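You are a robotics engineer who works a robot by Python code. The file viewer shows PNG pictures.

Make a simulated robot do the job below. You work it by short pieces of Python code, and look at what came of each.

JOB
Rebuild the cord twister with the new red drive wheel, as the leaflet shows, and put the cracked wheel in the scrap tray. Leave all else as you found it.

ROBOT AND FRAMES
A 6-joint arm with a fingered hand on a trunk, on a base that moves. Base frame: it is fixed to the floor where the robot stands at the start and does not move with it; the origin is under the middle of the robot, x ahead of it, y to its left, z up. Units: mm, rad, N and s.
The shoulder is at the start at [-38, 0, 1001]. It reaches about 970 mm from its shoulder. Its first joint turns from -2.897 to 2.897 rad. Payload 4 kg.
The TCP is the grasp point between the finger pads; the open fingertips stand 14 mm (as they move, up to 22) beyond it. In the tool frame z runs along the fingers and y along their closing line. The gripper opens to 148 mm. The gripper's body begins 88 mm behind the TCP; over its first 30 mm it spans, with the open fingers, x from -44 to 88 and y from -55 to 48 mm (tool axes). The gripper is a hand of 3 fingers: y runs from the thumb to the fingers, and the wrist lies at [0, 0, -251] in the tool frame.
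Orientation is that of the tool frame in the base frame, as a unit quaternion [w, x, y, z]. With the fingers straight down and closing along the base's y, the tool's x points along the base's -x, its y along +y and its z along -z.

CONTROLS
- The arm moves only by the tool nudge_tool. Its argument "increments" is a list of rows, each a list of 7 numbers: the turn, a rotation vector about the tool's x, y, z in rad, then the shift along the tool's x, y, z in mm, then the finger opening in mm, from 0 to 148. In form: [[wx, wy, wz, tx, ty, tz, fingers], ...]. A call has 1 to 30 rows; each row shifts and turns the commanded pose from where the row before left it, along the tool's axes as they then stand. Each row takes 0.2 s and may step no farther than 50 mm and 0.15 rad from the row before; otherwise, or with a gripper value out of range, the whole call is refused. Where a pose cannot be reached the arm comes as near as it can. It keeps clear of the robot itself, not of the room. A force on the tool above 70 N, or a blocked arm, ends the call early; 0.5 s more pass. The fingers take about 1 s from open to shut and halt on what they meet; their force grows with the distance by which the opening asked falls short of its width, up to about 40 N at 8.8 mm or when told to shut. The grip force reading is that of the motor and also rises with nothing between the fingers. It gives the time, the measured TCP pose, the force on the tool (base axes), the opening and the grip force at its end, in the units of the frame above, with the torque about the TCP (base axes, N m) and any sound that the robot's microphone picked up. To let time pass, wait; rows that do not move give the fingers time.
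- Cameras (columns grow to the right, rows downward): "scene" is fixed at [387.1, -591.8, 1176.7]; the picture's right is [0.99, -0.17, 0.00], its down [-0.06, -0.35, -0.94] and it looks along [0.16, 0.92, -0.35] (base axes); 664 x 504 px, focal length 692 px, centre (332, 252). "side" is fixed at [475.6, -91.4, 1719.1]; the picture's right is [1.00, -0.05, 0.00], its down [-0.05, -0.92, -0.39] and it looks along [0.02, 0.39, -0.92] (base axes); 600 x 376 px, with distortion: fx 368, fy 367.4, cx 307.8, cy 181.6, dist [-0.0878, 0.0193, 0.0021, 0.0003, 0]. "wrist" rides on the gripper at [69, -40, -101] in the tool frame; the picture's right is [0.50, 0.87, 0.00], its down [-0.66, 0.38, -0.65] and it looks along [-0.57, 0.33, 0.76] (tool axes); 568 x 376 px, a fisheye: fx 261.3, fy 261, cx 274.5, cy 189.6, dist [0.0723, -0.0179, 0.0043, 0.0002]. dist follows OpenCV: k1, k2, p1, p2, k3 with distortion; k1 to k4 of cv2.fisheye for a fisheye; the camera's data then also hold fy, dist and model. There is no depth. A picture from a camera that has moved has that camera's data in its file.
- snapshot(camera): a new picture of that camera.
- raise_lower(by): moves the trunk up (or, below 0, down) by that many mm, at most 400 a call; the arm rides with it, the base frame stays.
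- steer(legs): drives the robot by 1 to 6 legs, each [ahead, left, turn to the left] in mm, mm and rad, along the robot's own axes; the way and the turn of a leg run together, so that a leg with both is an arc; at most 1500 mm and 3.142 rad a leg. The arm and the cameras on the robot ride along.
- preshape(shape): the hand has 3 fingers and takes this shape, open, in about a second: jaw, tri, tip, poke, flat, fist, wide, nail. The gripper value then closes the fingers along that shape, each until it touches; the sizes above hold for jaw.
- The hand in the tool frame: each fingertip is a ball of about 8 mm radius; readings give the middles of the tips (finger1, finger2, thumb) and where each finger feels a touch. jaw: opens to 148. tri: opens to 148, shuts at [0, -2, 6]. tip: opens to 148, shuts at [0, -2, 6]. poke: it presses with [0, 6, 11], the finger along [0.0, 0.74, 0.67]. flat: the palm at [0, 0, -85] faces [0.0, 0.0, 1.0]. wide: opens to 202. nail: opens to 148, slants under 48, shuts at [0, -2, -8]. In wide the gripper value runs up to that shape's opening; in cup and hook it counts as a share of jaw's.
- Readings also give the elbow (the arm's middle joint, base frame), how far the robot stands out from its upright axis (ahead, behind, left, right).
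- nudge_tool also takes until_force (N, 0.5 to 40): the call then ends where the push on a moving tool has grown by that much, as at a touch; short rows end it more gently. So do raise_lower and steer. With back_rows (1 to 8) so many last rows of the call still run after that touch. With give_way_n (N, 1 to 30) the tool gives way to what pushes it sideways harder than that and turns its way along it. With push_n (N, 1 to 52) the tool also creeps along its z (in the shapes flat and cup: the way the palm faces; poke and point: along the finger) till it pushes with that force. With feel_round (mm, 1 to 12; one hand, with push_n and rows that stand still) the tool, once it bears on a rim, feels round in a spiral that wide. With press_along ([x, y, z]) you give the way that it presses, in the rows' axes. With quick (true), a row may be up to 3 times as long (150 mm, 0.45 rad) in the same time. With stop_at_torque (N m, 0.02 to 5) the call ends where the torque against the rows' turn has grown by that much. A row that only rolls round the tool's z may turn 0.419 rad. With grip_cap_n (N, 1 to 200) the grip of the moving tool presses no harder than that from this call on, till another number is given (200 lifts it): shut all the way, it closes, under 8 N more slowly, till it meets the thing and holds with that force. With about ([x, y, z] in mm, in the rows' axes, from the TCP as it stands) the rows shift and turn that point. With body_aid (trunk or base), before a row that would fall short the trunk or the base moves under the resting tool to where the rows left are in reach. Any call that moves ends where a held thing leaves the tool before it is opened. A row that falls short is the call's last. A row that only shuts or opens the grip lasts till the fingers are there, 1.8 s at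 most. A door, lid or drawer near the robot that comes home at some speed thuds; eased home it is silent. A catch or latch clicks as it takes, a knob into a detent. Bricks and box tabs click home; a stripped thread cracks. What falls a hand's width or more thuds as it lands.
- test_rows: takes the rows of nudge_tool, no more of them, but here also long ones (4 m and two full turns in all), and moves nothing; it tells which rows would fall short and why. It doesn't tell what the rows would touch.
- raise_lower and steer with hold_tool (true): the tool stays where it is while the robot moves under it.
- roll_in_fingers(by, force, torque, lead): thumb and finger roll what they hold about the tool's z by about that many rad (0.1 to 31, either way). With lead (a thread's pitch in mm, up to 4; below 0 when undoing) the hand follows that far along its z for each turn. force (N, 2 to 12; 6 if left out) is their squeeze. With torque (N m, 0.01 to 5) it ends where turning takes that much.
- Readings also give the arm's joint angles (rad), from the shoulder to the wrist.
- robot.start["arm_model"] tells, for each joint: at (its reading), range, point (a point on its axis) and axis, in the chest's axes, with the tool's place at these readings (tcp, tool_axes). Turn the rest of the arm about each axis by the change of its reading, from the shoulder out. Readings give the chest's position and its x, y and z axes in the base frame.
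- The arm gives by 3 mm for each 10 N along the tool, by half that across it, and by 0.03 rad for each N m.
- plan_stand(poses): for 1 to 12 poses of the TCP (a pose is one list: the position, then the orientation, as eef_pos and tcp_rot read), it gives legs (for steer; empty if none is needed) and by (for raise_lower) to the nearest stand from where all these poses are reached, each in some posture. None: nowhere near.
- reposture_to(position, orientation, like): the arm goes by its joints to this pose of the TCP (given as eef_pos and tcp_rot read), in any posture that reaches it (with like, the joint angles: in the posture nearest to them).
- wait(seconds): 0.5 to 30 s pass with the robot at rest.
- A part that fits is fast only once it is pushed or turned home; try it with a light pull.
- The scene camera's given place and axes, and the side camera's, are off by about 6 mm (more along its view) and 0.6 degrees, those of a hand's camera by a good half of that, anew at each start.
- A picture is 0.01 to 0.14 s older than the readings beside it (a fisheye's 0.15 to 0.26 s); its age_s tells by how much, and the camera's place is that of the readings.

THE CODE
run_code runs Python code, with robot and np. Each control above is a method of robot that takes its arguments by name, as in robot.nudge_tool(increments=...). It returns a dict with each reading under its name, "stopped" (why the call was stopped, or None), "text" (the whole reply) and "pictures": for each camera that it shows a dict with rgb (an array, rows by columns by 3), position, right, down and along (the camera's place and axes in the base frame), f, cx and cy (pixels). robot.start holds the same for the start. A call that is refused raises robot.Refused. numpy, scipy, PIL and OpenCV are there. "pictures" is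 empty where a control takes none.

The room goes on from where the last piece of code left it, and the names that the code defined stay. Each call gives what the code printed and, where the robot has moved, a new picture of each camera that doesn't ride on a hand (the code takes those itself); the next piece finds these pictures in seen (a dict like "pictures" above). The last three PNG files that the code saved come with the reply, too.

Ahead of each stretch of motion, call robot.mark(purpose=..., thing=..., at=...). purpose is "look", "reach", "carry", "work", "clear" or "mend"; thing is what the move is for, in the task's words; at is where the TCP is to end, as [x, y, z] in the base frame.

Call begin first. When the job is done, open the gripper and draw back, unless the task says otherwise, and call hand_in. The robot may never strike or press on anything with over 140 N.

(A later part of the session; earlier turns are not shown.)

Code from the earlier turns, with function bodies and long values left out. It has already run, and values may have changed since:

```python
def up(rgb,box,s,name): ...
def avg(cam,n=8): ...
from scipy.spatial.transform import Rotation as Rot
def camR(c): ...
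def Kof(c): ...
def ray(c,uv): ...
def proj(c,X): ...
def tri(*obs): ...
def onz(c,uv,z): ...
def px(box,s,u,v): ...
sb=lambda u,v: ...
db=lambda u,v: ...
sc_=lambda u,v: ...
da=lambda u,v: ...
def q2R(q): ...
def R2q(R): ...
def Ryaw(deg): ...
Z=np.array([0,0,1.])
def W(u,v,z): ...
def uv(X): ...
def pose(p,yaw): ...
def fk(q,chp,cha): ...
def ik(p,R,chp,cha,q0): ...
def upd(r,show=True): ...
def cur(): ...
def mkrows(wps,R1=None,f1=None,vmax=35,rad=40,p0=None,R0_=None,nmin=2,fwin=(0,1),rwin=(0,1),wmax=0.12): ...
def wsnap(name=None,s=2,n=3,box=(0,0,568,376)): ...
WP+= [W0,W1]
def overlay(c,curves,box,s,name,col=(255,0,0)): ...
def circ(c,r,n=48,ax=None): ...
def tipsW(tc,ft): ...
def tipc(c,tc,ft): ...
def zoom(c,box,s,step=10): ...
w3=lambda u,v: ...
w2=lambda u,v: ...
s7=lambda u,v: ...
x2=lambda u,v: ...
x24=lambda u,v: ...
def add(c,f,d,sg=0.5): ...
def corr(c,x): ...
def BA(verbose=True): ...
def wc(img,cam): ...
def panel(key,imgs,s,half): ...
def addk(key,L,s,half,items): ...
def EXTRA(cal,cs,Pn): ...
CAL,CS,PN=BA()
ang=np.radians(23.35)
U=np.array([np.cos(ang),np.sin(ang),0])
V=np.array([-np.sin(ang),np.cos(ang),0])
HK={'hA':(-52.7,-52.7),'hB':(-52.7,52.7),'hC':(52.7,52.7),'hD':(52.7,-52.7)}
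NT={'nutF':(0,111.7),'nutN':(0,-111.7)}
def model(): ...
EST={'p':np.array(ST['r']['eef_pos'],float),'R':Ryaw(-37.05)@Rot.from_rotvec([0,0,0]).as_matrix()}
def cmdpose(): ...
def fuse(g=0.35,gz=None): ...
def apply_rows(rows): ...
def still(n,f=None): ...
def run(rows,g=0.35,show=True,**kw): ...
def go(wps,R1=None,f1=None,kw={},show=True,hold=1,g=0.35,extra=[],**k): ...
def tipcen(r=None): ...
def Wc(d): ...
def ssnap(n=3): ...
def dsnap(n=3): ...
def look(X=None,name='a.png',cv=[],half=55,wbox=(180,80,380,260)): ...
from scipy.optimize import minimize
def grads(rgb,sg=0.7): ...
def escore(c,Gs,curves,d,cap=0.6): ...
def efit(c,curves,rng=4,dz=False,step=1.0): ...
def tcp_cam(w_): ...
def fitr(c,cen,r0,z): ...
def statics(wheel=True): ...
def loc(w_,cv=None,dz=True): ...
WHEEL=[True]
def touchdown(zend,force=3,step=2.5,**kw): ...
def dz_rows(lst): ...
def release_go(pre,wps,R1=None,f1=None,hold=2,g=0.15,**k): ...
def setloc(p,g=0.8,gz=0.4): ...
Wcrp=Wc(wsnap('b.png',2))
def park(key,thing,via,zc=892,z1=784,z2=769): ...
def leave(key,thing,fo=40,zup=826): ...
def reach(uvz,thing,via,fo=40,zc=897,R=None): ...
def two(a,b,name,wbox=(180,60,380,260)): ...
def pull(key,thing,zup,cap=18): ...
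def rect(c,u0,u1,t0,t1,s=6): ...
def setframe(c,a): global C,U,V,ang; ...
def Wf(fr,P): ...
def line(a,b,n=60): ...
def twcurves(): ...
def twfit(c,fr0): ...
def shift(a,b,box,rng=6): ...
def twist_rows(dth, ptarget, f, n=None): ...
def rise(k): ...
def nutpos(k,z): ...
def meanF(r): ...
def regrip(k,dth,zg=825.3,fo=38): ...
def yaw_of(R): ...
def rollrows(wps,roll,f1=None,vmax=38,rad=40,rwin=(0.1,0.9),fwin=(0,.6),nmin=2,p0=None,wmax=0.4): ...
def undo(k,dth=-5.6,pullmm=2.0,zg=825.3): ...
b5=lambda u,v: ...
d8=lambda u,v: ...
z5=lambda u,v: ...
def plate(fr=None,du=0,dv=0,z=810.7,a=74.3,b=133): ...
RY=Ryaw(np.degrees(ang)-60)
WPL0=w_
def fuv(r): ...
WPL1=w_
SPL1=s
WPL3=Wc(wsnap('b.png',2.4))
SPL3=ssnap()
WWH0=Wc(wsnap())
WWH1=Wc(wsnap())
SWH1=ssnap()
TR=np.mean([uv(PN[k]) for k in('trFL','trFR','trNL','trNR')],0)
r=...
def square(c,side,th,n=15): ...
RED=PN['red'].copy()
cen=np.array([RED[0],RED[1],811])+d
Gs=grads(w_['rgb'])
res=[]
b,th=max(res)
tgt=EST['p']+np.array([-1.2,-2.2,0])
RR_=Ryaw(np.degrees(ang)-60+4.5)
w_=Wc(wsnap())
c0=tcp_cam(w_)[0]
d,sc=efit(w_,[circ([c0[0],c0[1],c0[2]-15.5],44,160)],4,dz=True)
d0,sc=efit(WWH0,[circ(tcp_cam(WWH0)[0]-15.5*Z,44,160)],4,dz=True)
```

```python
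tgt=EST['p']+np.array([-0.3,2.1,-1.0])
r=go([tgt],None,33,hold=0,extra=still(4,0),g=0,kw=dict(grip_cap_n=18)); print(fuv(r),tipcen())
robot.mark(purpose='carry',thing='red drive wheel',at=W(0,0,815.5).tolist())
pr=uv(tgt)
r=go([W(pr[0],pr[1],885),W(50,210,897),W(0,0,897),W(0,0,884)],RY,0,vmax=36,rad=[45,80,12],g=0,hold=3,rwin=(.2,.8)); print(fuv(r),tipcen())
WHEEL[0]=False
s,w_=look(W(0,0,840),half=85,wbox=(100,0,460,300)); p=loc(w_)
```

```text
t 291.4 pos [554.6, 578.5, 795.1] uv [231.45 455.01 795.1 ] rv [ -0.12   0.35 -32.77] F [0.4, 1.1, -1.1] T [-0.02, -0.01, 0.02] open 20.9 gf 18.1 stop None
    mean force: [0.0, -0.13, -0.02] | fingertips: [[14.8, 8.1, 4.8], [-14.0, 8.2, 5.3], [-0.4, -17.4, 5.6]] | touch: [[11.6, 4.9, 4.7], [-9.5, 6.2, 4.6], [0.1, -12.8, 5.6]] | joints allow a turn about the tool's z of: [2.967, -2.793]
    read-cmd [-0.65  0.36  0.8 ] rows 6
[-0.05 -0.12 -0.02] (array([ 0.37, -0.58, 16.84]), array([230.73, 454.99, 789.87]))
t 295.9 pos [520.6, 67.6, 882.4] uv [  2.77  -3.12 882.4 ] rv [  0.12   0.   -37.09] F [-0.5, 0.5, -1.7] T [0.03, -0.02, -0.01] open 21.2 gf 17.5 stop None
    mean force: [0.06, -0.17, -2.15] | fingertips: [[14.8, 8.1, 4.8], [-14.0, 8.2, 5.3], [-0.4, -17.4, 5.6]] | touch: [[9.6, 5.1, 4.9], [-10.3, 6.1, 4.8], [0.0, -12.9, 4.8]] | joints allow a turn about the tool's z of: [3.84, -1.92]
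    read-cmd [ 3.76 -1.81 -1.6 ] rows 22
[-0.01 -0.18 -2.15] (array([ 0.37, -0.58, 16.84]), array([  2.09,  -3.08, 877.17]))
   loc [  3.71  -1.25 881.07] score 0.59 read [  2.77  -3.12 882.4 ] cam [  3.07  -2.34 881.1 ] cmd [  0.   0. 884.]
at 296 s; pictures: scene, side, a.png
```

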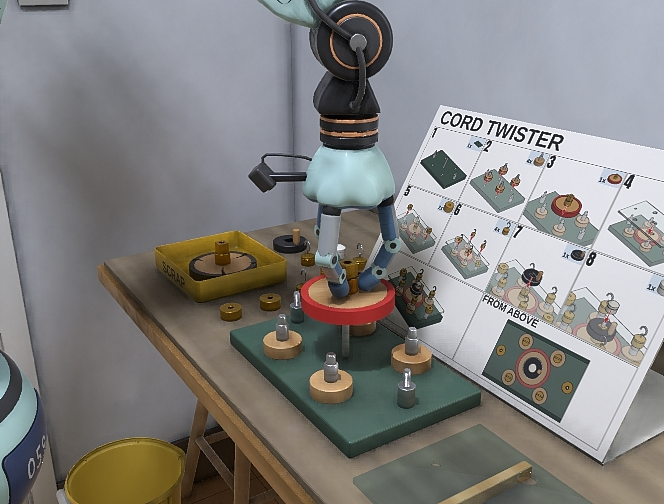

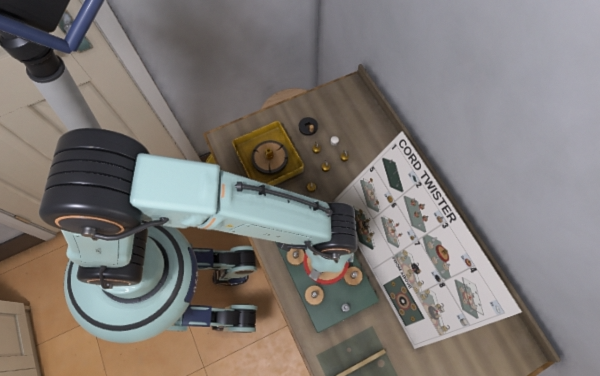

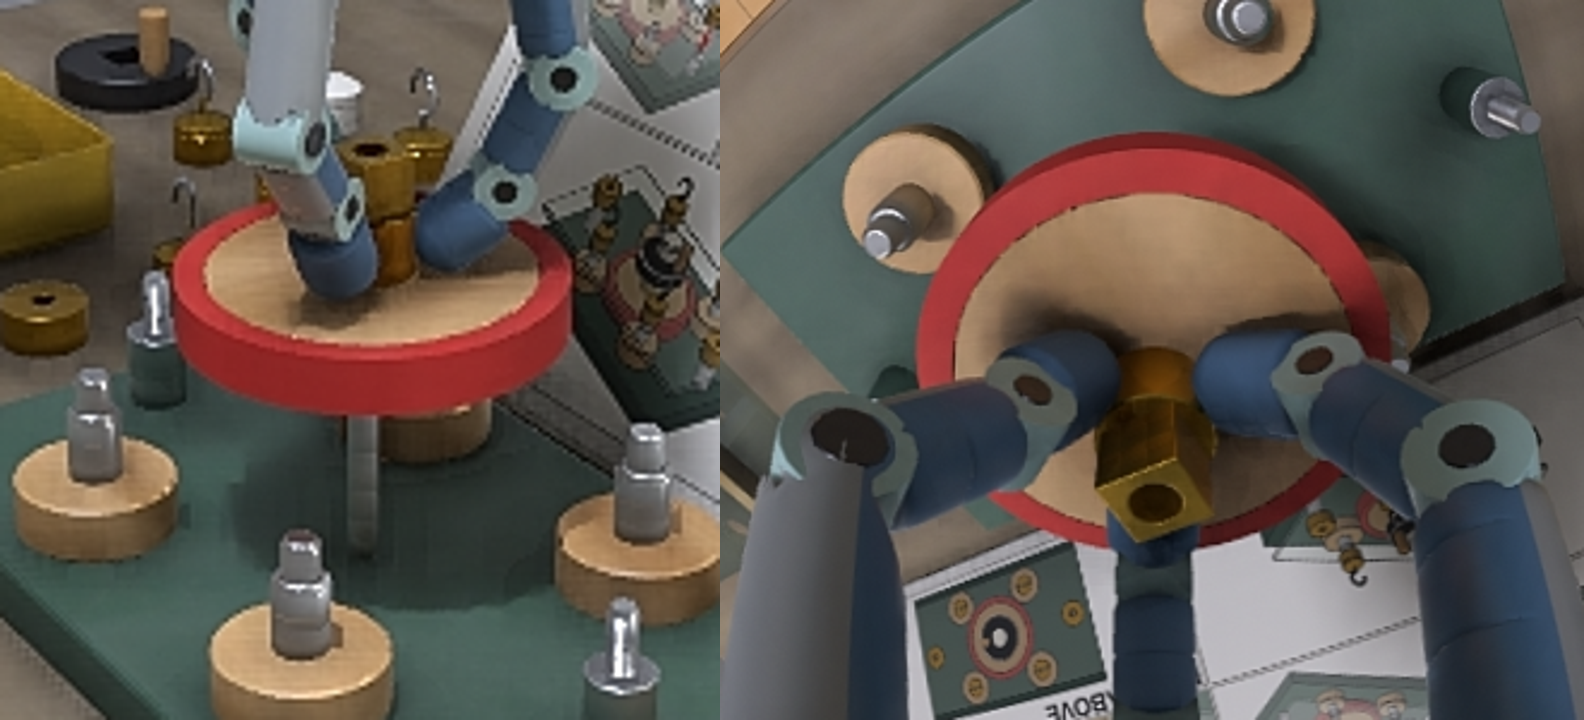

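```python
def fitpose(cams,curves,p0,x0=None,free=(0,1,2,3,4),L=40,cap=0.6):
    # curves: list per camera, in the part's frame; returns place and tilt (deg about base x,y,z)
    Gs=[grads(c['rgb']) for c in cams]
    def f(x):
        y=np.zeros(6); y[list(free)]=x; Rm=Rot.from_rotvec(y[3:]/L).as_matrix()
        return -sum(escore(c,g,[k@Rm.T+p0+y[:3] for k in cv],np.zeros(3),cap) for c,g,cv in zip(cams,Gs,curves))/len(cams)
    n=len(free); best=None; rs=np.random.RandomState(0)
    for i in range(6):
        xx=np.zeros(n) if i==0 else (best.x+rs.randn(n)*0.9)
        s_=minimize(f,xx,method='Nelder-Mead',options=dict(initial_simplex=np.vstack([xx,xx+0.8*np.eye(n)]),xatol=.03,fatol=1e-5))
        if best is None or s_.fun<best.fun: best=s_
    y=np.zeros(6); y[list(free)]=best.x
    return p0+y[:3],y[3:]/L,-best.fun
def arc(c,r,a0,a1,n): t=np.radians(np.linspace(a0,a1,n)); return np.array(c,float)+r*np.stack([np.cos(t),np.sin(t),0*t],1)
def wheelfit(s,w_):
    cvw=[circ((0,0,0),44,150),circ((0,0,0),52,150),circ((0,0,31),4.4,25)]+square((0,0,31),15.5,ang,12)
    cvs=[circ((0,0,0),44,150),arc((0,0,-15.5),52,180,340,100),arc((0,0,0),52,20,170,80)]
    c0=tcp_cam(w_)[0]; pl=loc(w_); P,t,sc=fitpose([w_],[cvw],c0-16*Z); Rm=Rot.from_rotvec(t).as_matrix()
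    Pt=P-(c0-pl); print('wrist: top',uv(Pt),'bore mouth',uv(Pt+Rm@[0,0,-15.5]),'tilt',np.degrees(t),round(sc,2))
    P2,t2,sc=fitpose([s],[cvs],Pt); print('scene: top',uv(P2),'tilt',np.degrees(t2),round(sc,2),'lateral',(P2-W(0,0,0))@s['right'],'wrist lateral',(Pt-W(0,0,0))@s['right'])
    return Pt,t,[k@Rm.T+P for k in cvw],[k@Rot.from_rotvec(t2).as_matrix().T+P2 for k in cvs]
Pt,t,cw,cs_=wheelfit(s,w_)
print('old wheel on axle'); WHEEL[0]=True; wheelfit(CS['S'],WWH0); WHEEL[0]=False
print('old wheel lifted'); wheelfit(SWH1,WWH1)
overlay(w_,cw,(150,20,420,260),4.5,'a.png'); overlay(s,cs_+[line(W(0,0,782),W(0,0,880),40)],(285,255,410,375),8,'b.png')
```

```text
loc [  3.71  -1.25 881.07] score 0.59 read [  2.77  -3.12 882.4 ] cam [  3.07  -2.34 881.1 ] cmd [  0.   0. 884.]
wrist: top [  2.17  -0.99 868.4 ] bore mouth [  1.83  -0.7  852.9 ] tilt [0.52 1.56 0.  ] 0.77
scene: top [  4.55   2.68 864.59] tilt [ 0.43 -0.48  0.  ] 0.89 lateral 3.562236657910911 wrist lateral 3.5250654094655003
old wheel on axle
   loc [  1.03   0.1  814.6 ] score 0.64 read [  2.77  -3.12 882.4 ] cam [ -1.22  -0.32 814.53] cmd [  0.   0. 884.]
wrist: top [  0.07   0.05 800.2 ] bore mouth [ -0.34   0.17 784.71] tilt [-0.18  1.6   0.  ] 0.67
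scene: top [  0.4    1.34 797.39] tilt [-0.26 -0.54  0.  ] 0.74 lateral 0.6933680598285792 wrist lateral 1.1103515211177604
old wheel lifted
   loc [  3.35   1.06 882.1 ] score 0.62 read [  2.77  -3.12 882.4 ] cam [  2.12  -0.37 884.41] cmd [  0.   0. 884.]
wrist: top [  2.17   1.32 867.46] bore mouth [  1.58   1.75 851.98] tilt [0.62 2.64 0.  ] 0.71
scene: top [  3.     3.65 866.79] tilt [0.42 0.76 0.  ] 0.82 lateral 1.7441893998469615 wrist lateral 2.291296917701663
at 296 s; pictures: a.png, b.png
```

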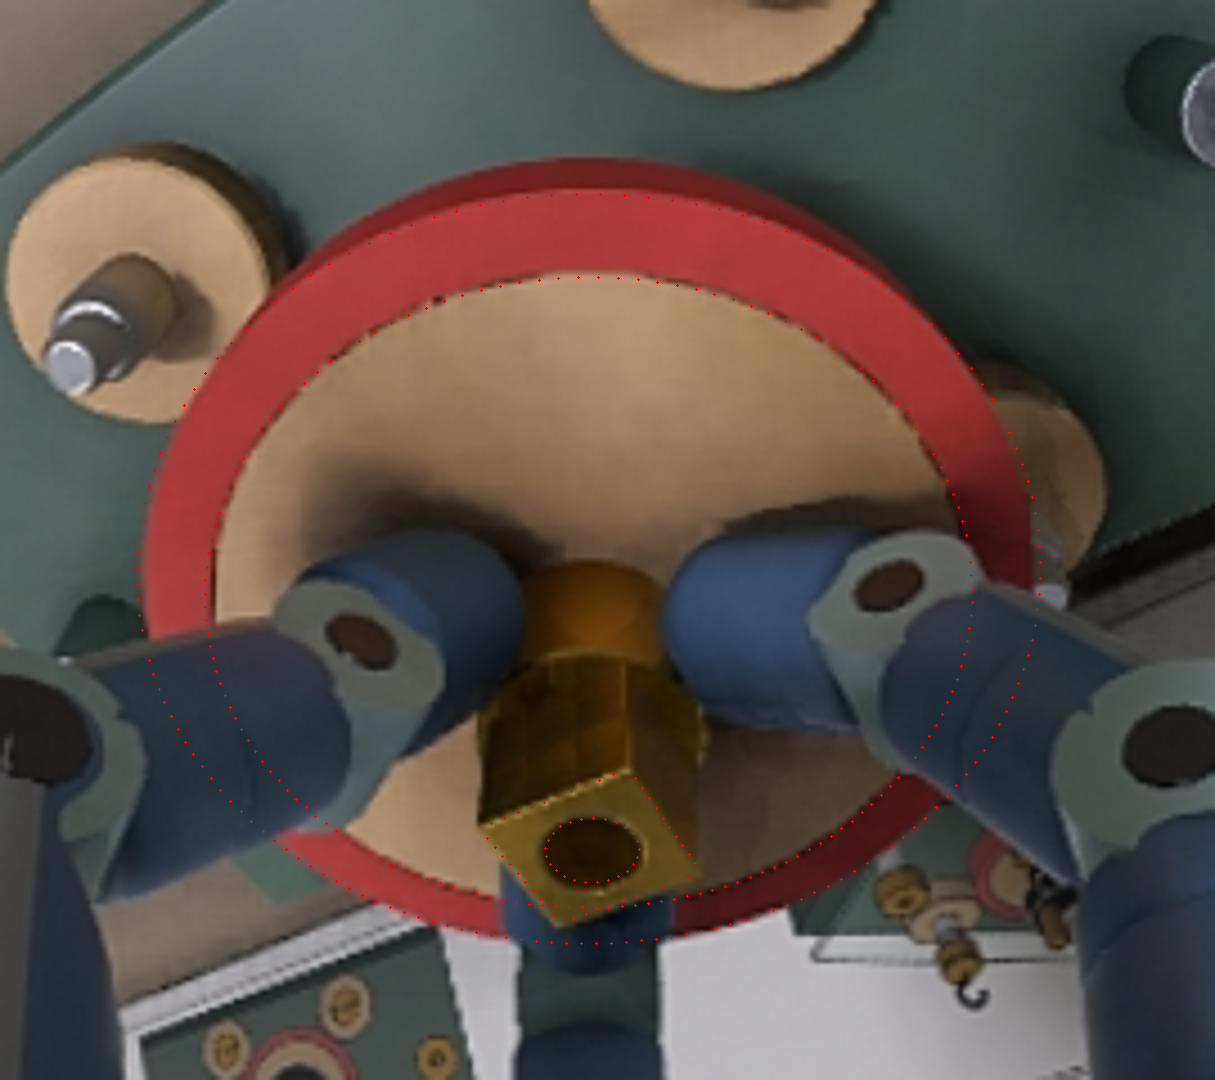

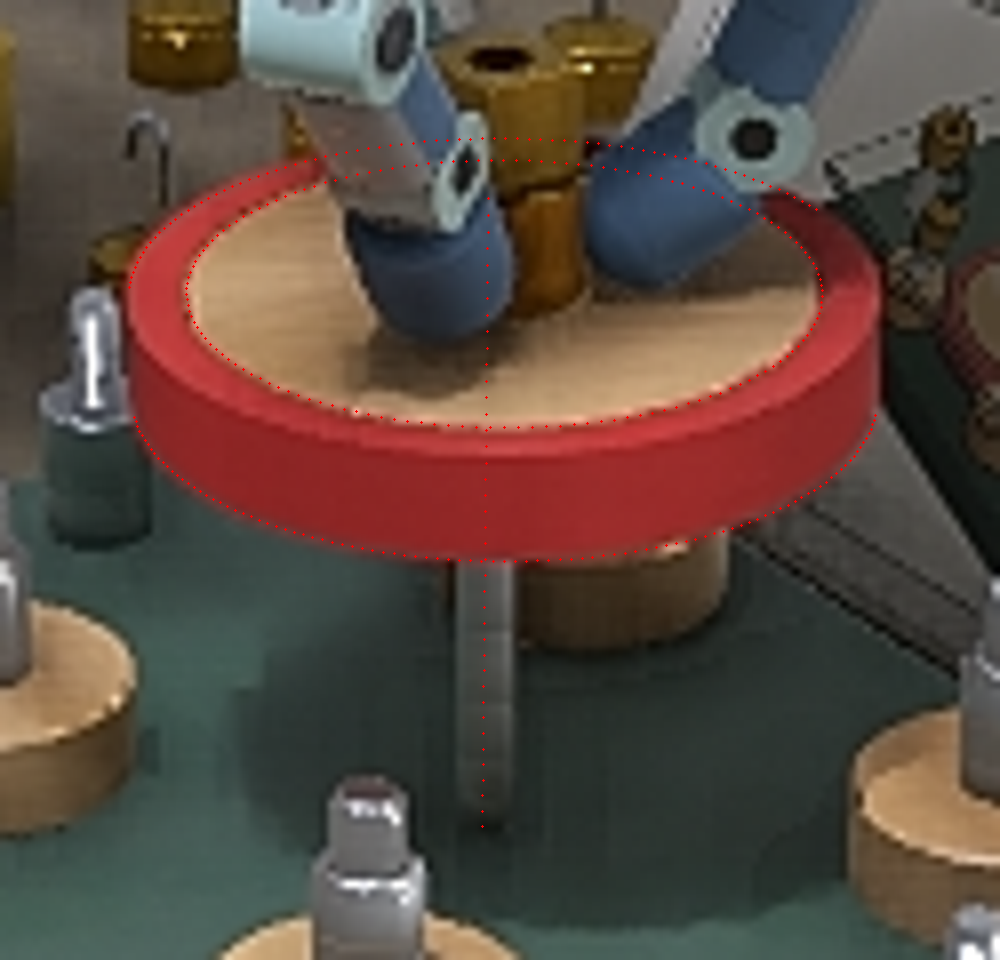

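```python
dR=Rot.from_rotvec(np.radians([-0.65,0,0])).as_matrix(); arm_=np.array([0,0,-30.])
tgt=EST['p']-2.5*U+1.1*V-6*Z-(dR@arm_-arm_)
go([tgt],dR@EST['R'],0,vmax=3,g=0,hold=3)
s=ssnap(); w_=Wc(wsnap()); Pt,t,cw,cs_=wheelfit(s,w_)
overlay(s,cs_+[line(W(0,0,782),W(0,0,880),40)],(285,255,410,375),6,'b.png')
```

```text
t 297.4 pos [516.2, 69.6, 876.3] uv [ -0.52   0.43 876.3 ] rv [ -0.47   0.   -37.2 ] F [0.2, 0.3, -1.5] T [0.02, -0.01, -0.02] open 21.2 gf 18.0 stop None
    mean force: [-0.03, 0.23, -1.37] | fingertips: [[14.8, 8.1, 4.8], [-14.0, 8.2, 5.3], [-0.4, -17.4, 5.6]] | touch: [[9.7, 5.3, 5.2], [-8.9, 6.8, 4.3], [-0.3, -13.1, 4.4]] | joints allow a turn about the tool's z of: [3.84, -2.094]
    read-cmd [ 2.09 -0.2  -1.7 ] rows 7
   loc [  0.24   0.3  875.72] score 0.57 read [ -0.52   0.43 876.3 ] cam [  0.4    0.42 876.39] cmd [ -2.37   1.41 878.  ]
wrist: top [ -1.33   0.56 862.96] bore mouth [ -1.64   0.69 847.46] tilt [-0.01  1.25  0.  ] 0.77
scene: top [ -1.14   0.7  861.  ] tilt [-0.44 -0.36  0.  ] 0.9 lateral -0.18148084460634636 wrist lateral -0.25896715790600733
at 297 s; pictures: scene, side, b.png
```

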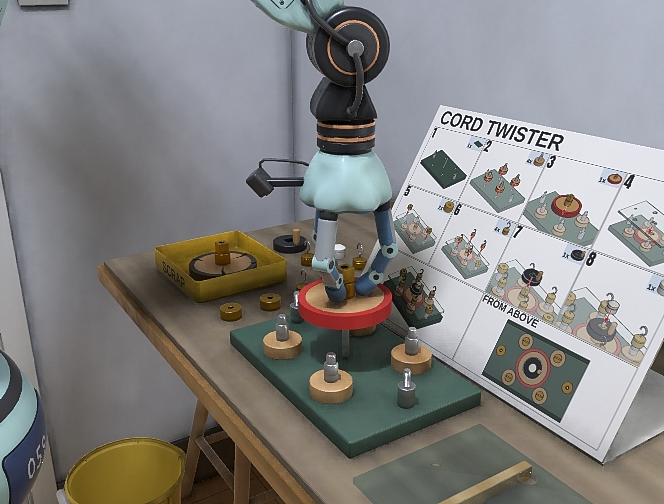

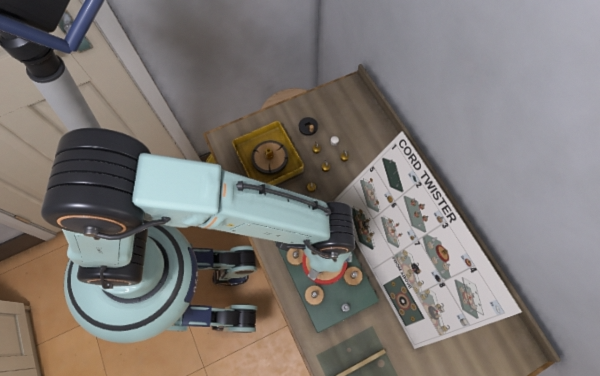

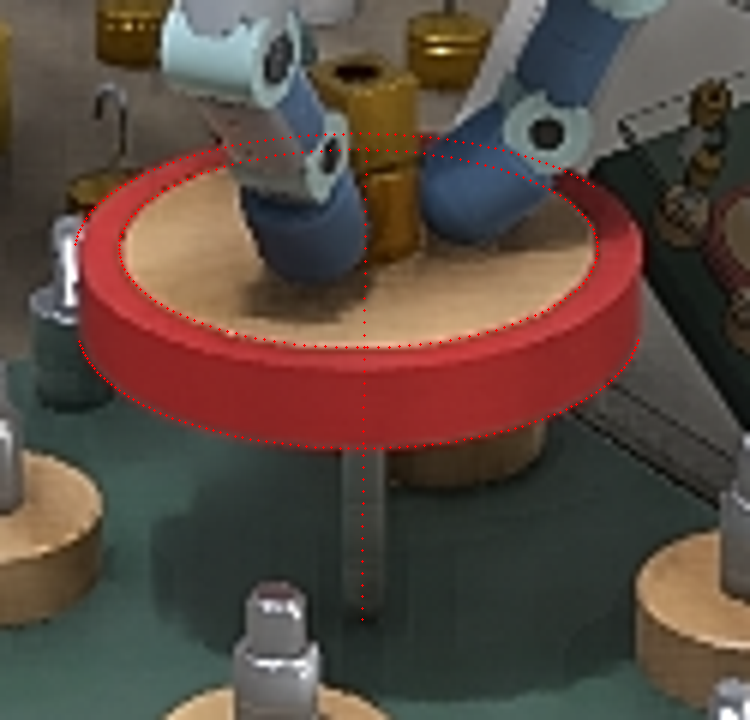

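```python
robot.mark(purpose='work',thing='red drive wheel',at=W(0,0,815).tolist())
a=EST['p']+1.1*U-0.45*V-1.5*Z; b=a.copy(); b[2]=838
p_,R_=cmdpose(); rows,_=mkrows([a],None,0,p0=p_,R0_=R_,vmax=2)
n1=5; rows+=[[0,0,0,*map(float,R_.T@(-2*Z)),0.] for i in range(n1)]
n2=7; rows+=[[0,0,0,*map(float,R_.T@(-(a[2]-10-838)/n2*Z)),0.] for i in range(n2)]
r=run(rows+still(2,0),g=0,until_force=4.5); print(fuv(r))
s,w_=look(W(0,0,815),half=85,wbox=(100,0,460,300)); Pt,t,cw,cs_=wheelfit(s,w_)
```

```text
t 300.8 pos [516.4, 70.7, 837.7] uv [  0.09   1.36 837.7 ] rv [ -0.35  -0.23 -37.09] F [2.1, -1.6, -1.2] T [-0.03, 0.02, -0.01] open 21.4 gf 17.8 stop None
    mean force: [1.09, -1.08, -1.34] | fingertips: [[14.8, 8.1, 4.8], [-14.0, 8.2, 5.3], [-0.4, -17.4, 5.6]] | touch: [[10.2, 5.0, 5.3], [-10.5, 6.2, 4.5], [0.0, -13.7, 5.5]] | joints allow a turn about the tool's z of: [3.84, -2.094]
    read-cmd [ 1.1   0.89 -0.3 ] rows 16
[ 0.59 -1.42 -1.34]
   loc [  2.32   0.78 837.19] score 0.6 read [  0.09   1.36 837.7 ] cam [  0.6   -0.29 838.  ] cmd [ -1.27   0.96 838.  ]
wrist: top [  0.8    0.9  824.38] bore mouth [  0.52   1.05 808.89] tilt [0.12 1.17 0.  ] 0.77
scene: top [  5.18   8.01 818.78] tilt [ 1.65 -0.65  0.  ] 0.88 lateral 1.1833929484733314 wrist lateral 1.3041697222666804
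at 301 s; pictures: scene, side, a.png
```

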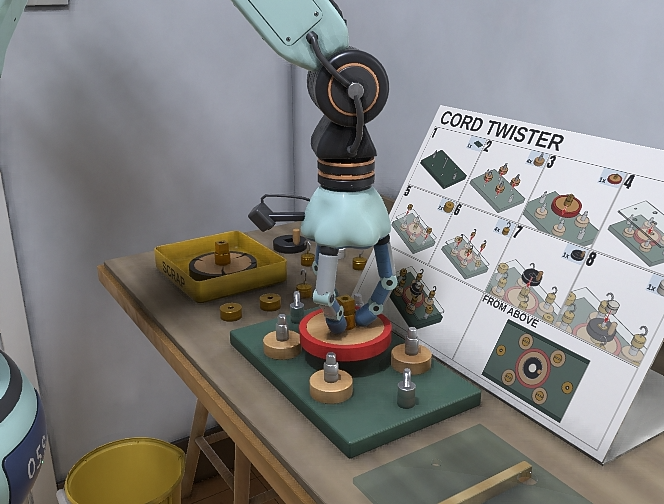

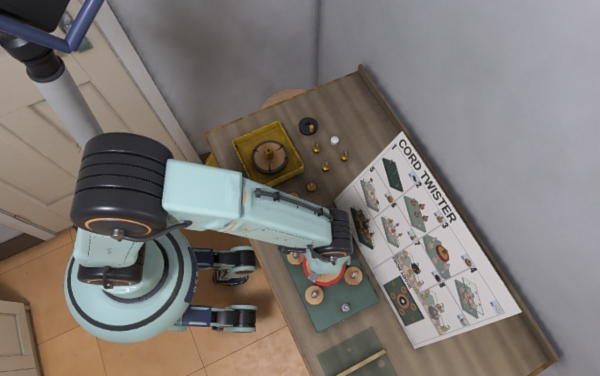

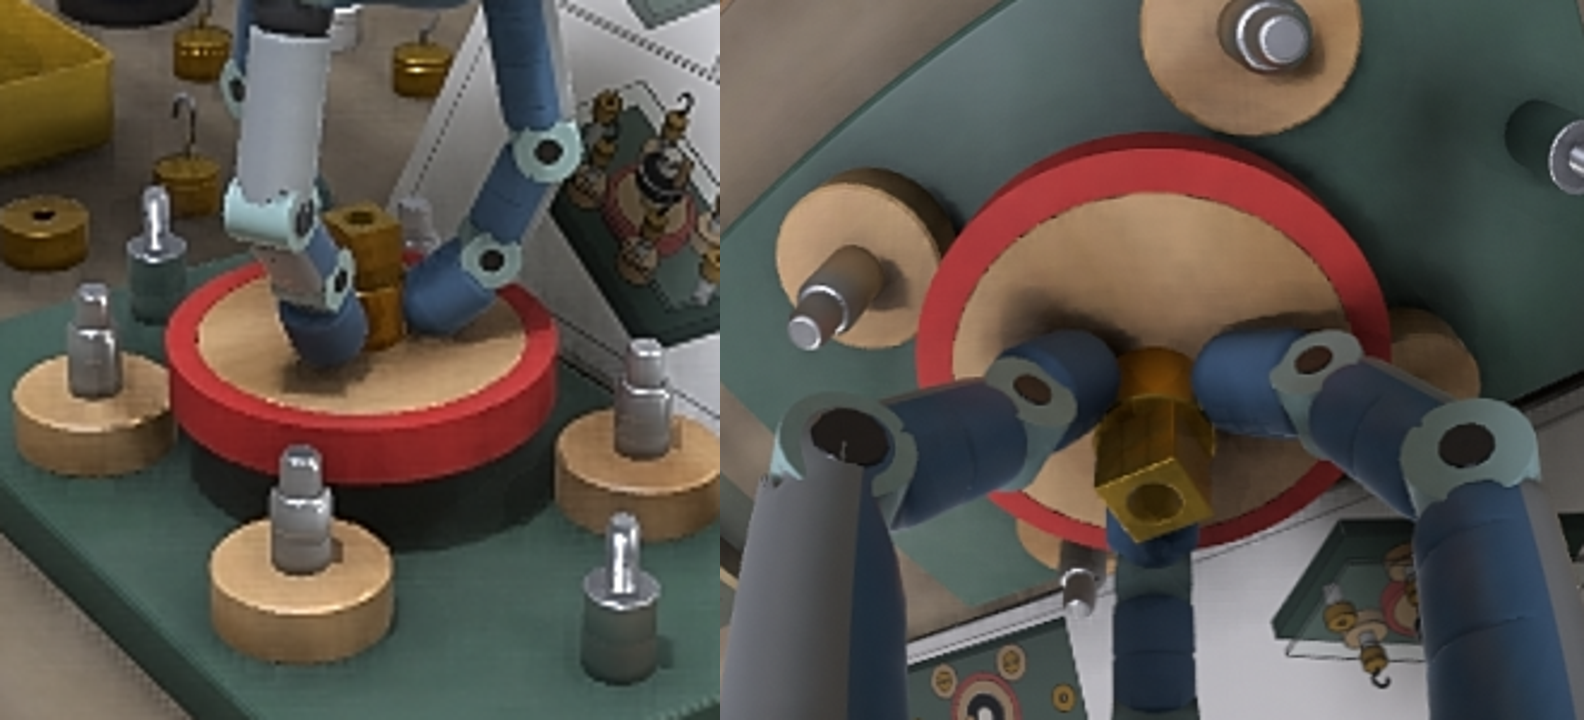

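```python
p_,R_=cmdpose(); rows=[[0,0,0,*map(float,R_.T@(-3*Z+0.1*U-0.35*V)),0.] for i in range(2)]+[[0,0,0,*map(float,R_.T@(-2.6*Z)),0.] for i in range(9)]
r=run(rows,g=0,until_force=5); print(fuv(r))
WHEEL[0]=True
s,w_=look(W(0,0,805),half=85,wbox=(100,0,460,300),cv=[circ(W(0,0,799.5),44,100),circ(W(0,0,784),52,100)]); Pt,t,cw,cs_=wheelfit(s,w_)
```

```text
t 303.7 pos [518.6, 68.9, 813.9] uv [  1.42  -1.15 813.9 ] rv [ -0.47   0.   -37.09] F [-0.1, -0.3, -0.3] T [0.0, 0.01, 0.0] open 21.3 gf 18.6 stop stopped in row 11: the force on the tool changed by as much as was asked; the commanded pose now lies on the row's line, as far along as the tool got
    fingertips: [[14.8, 8.1, 4.8], [-14.6, 6.9, 4.2], [-0.4, -17.4, 5.6]] | touch: [[10.6, 6.0, 4.7], [-10.5, 4.3, 5.3], [-0.2, -13.1, 4.3]] | joints allow a turn about the tool's z of: [3.84, -2.094] | stopped in row 11: the force on the tool changed by as much as was asked; the commanded pose now lies on the row's line, as far along as the tool got
    read-cmd [ 2.84 -0.34  5.3 ] rows 11
[-0.21 -0.24 -0.3 ]
   loc [  1.58  -0.4  813.37] score 0.64 read [  1.42  -1.15 813.9 ] cam [  2.39  -0.69 813.71] cmd [  0.18  -0.44 813.9 ]
wrist: top [  0.13  -0.18 800.38] bore mouth [ -0.32  -0.08 784.89] tilt [-0.33  1.68  0.  ] 0.73
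scene: top [  1.25   1.28 797.88] tilt [-0.23  0.42  0.  ] 0.84 lateral 1.4415330024398658 wrist lateral 1.2816946960836715
at 304 s; pictures: scene, side, a.png
```

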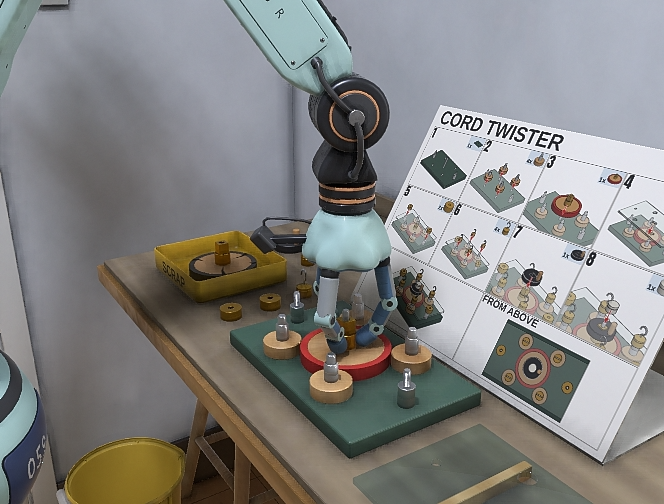

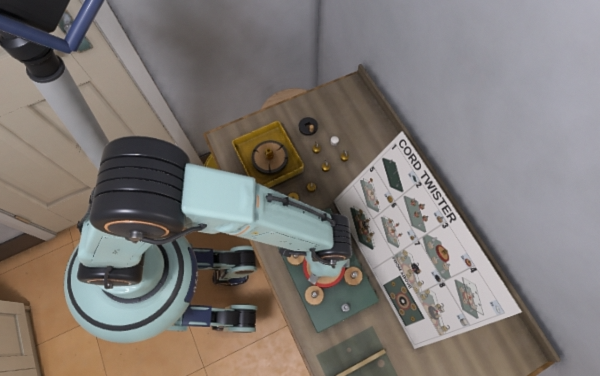

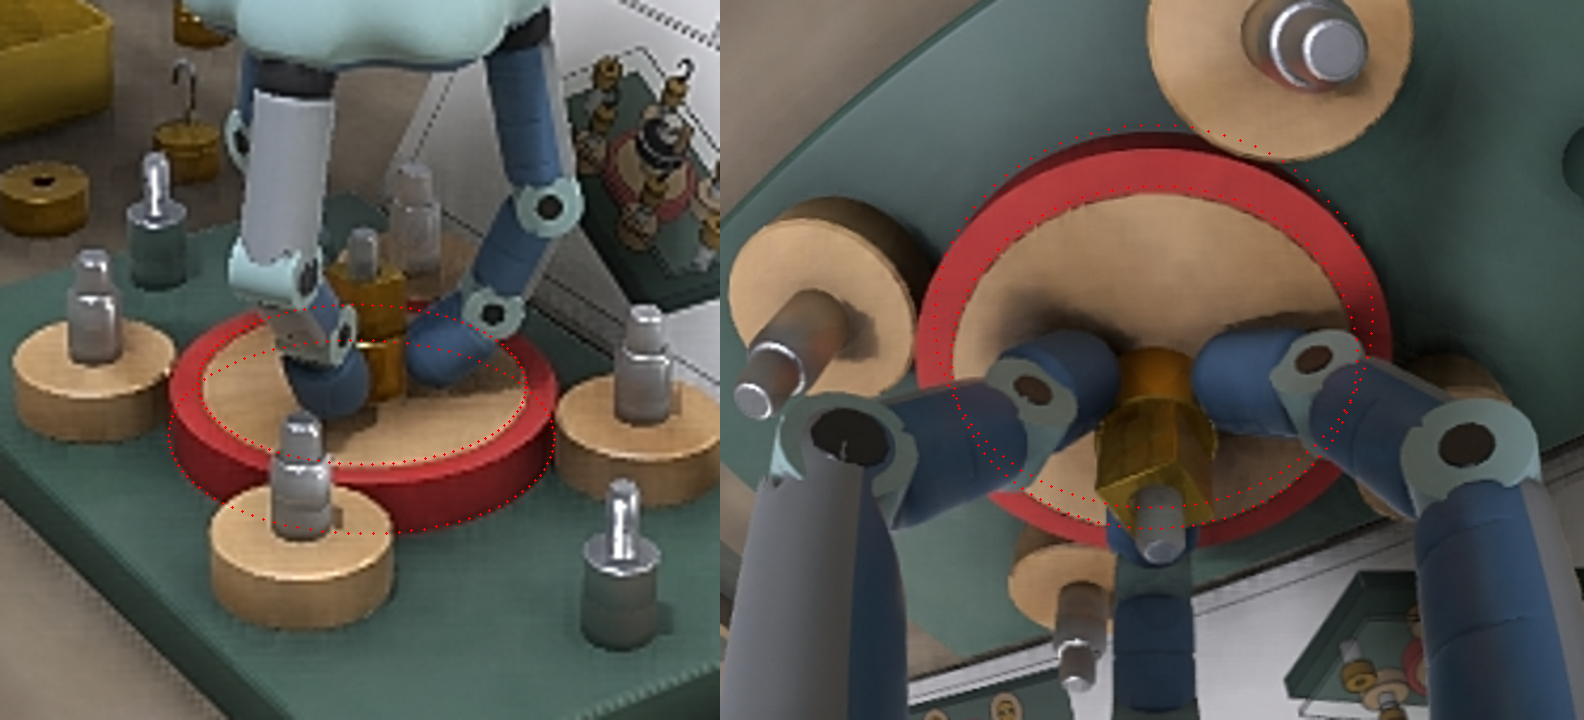

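```python
EST['p']=W(1.0,-0.4,813.6)
def Rz(a): return Rot.from_rotvec([0,0,a]).as_matrix()
def platecurves(a=74.3,b=133,rs=9.,rc=12.7,rn=4.7,z=0.,holes=True,edges=True):
    cv=[]
    if edges: cv+=[line((*p,z),(*q,z),n)[2:-2] for p,q,n in (((-a,-b),(a,-b),80),((a,-b),(a,b),140),((a,b),(-a,b),80),((-a,b),(-a,-b),140))]
    if holes: cv+=[circ((u,v,z),rs,40) for u,v in HK.values()]+[circ((0,0,z),rc,50)]+[circ((u,v,z),rn,24) for u,v in NT.values()]
    return [k@Rz(ang).T for k in cv]
P,t,sc=fitpose([WPL3],[platecurves()],W(-33,-310,781.5),free=(0,1,2,5),L=80,cap=0.3); print(uv(P),np.degrees(t),sc,uv(tcp_cam(WPL3)[0]))
Gs=grads(WPL3['rgb']); Rm=Rot.from_rotvec(t).as_matrix()
for nm,c_,rr in (('hB',HK['hB'],np.arange(7.5,11,.25)),('c',(0,0),np.arange(11,15,.25)),('nut',NT['nutF'],np.arange(3.5,6,.25))):
    out=[]
    for r_ in rr:
        d,sc=efit(WPL3,[circ((*c_,0),r_,40)@Rz(ang).T@Rm.T+P],1,step=.5); out.append((round(sc,2),r_,np.round([d@U,d@V],1).tolist()))
    print(nm,sorted(out)[-3:])
P2,t2,sc=fitpose([SPL3],[platecurves(holes=False)],P,free=(0,1,5),L=80,cap=0.3); print('scene',uv(P2),np.degrees(t2),sc)
overlay(WPL3,[k@Rm.T+P for k in platecurves()],(60,0,460,300),3.6,'a.png')
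```

```text
[ -34.07 -310.79  787.31] [0.   0.   0.39] 0.7197743942421302 [ -32.46 -257.35  814.17]
hB [(np.float64(0.7), np.float64(7.5), [-0.3, 1.0]), (np.float64(0.7), np.float64(8.0), [-0.2, 1.0]), (np.float64(0.74), np.float64(7.75), [-0.3, 1.0])]
c [(np.float64(0.75), np.float64(13.0), [-0.4, -0.2]), (np.float64(0.75), np.float64(13.5), [-0.0, -0.1]), (np.float64(0.76), np.float64(13.25), [-0.2, -0.1])]
nut [(np.float64(0.57), np.float64(4.0), [-2.0, -1.5]), (np.float64(0.66), np.float64(3.75), [-1.6, -1.4]), (np.float64(0.71), np.float64(3.5), [-1.5, -1.5])]
scene [ -38.21 -313.97  787.31] [ 0.   0.  -0.1] 0.315740599089631
at 304 s; pictures: a.png
```

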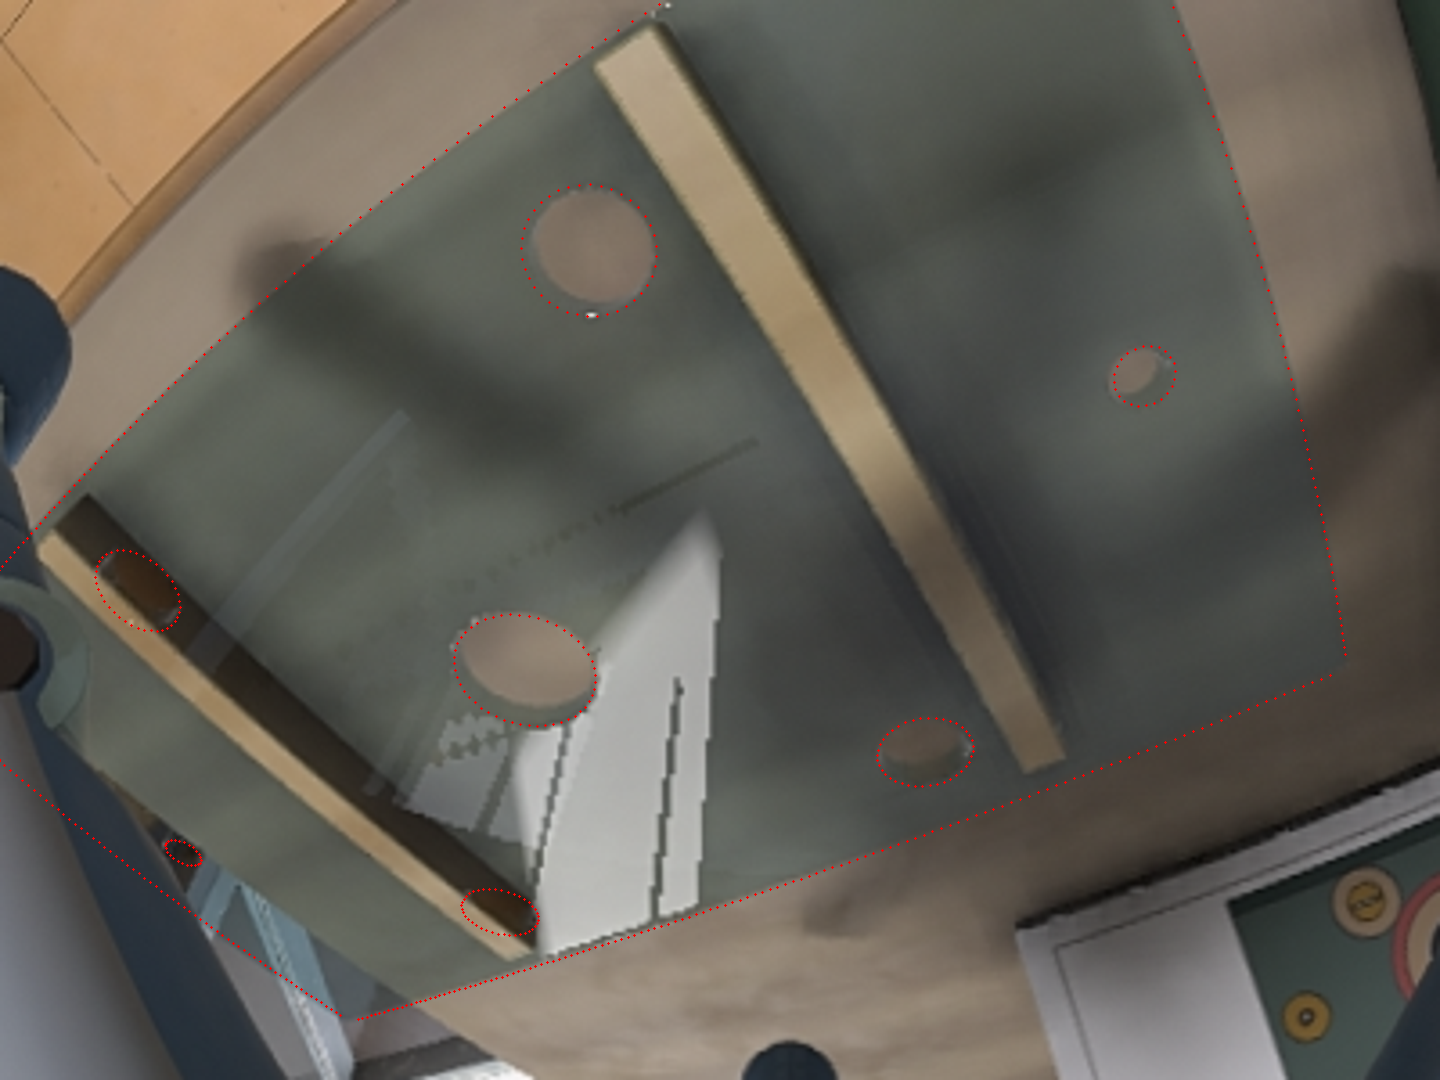

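```python
i835=[i for i,x in enumerate(WP) if np.linalg.norm(x['tcp'][0]-W(0,46,835))<4]; print(i835)
WH=Wc(WP[i835[0]])
def fitmodel(c,ztop,P0):
    Gs=grads(c['rgb']); out={}
    for nm,mk in (('u+',lambda e:line((e,-125,0),(e,125,0),200)),('u-',lambda e:line((-e,-60,0),(-e,125,0),200)),('v+',lambda e:line((-70,e,0),(70,e,0),150)),('v-',lambda e:line((-70,-e,0),(70,-e,0),150))):
        e0=74.3 if nm[0]=='u' else 133; es=np.arange(e0-6,e0+6,.2)
        sc=[escore(c,Gs,[mk(e)@Rz(ang).T+P0],np.zeros(3),0.4) for e in es]; out[nm]=(round(es[int(np.argmax(sc))],1),round(max(sc),2))
    return out
for c in (WH,WPL0):
    pl=loc(c); d=tcp_cam(c)[0]-pl
    print(fitmodel(c,810.7,W(0,0,810.7)+d))
    P,t,sc=fitpose([c],[platecurves()],W(0,0,810.7)+d,free=(0,1,2,5),L=80,cap=0.3); print(uv(P-d),np.degrees(t),sc)
for z in (783,785,787): print(z,fitmodel(WPL3,z,W(-34,-310.8,z)))
pl=loc(WPL1); d=tcp_cam(WPL1)[0]-pl
P,t,sc=fitpose([WPL1],[platecurves()],W(0,0,864)+d,free=(0,1,2,3,4,5),L=80,cap=0.3); print('lifted',uv(P-d),np.degrees([t@U,t@V,t[2]]),sc)
overlay(WPL1,[k@Rot.from_rotvec(t).as_matrix().T+P for k in platecurves()],(60,0,480,320),3.4,'a.png')
P2,t2,sc=fitpose([SPL1],[platecurves()],W(0,0,864),free=(0,1,2,3,4,5),L=80,cap=0.3); print('lifted scene',uv(P2),np.degrees([t2@U,t2@V,t2[2]]),sc)
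overlay(SPL1,[k@Rot.from_rotvec(t2).as_matrix().T+P2 for k in platecurves()],(220,230,490,390),5.4,'b.png')
```

```text
[55]
   loc [  0.25  45.57 834.29] score 0.83 read [  1.42  -1.15 813.9 ] cam [ -0.04  46.19 834.83] cmd [  1.   -0.4 813.6]
{'u+': (np.float64(74.9), np.float64(0.89)), 'u-': (np.float64(79.9), np.float64(0.65)), 'v+': (np.float64(135.4), np.float64(0.6)), 'v-': (np.float64(135.6), np.float64(0.64))}
[ -0.32   1.51 811.96] [ 0.    0.   -0.12] 0.727761734907926
   loc [  0.67  49.71 802.62] score 0.75 read [  1.42  -1.15 813.9 ] cam [  1.34  49.11 801.38] cmd [  1.   -0.4 813.6]
{'u+': (np.float64(74.3), np.float64(0.76)), 'u-': (np.float64(79.3), np.float64(0.43)), 'v+': (np.float64(133.6), np.float64(0.59)), 'v-': (np.float64(127.0), np.float64(0.43))}
[ -0.95  -0.18 811.72] [0.   0.   0.01] 0.6448686102269294
783 {'u+': (np.float64(78.5), np.float64(0.75)), 'u-': (np.float64(74.7), np.float64(0.73)), 'v+': (np.float64(135.0), np.float64(0.66)), 'v-': (np.float64(138.8), np.float64(0.48))}
785 {'u+': (np.float64(76.5), np.float64(0.75)), 'u-': (np.float64(74.5), np.float64(0.73)), 'v+': (np.float64(134.2), np.float64(0.65)), 'v-': (np.float64(137.8), np.float64(0.57))}
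787 {'u+': (np.float64(74.1), np.float64(0.76)), 'u-': (np.float64(74.3), np.float64(0.73)), 'v+': (np.float64(133.6), np.float64(0.65)), 'v-': (np.float64(134.6), np.float64(0.58))}
   loc [  0.5   51.63 857.44] score 0.9 read [  1.42  -1.15 813.9 ] cam [ -0.38  52.21 856.83] cmd [  1.   -0.4 813.6]
lifted [ -1.53   0.85 864.16] [0.53 0.41 0.04] 0.6797807534160322
lifted scene [ -0.55  -0.4  863.12] [0.86 0.46 0.12] 0.8093401978549448
at 304 s; pictures: a.png, b.png
```

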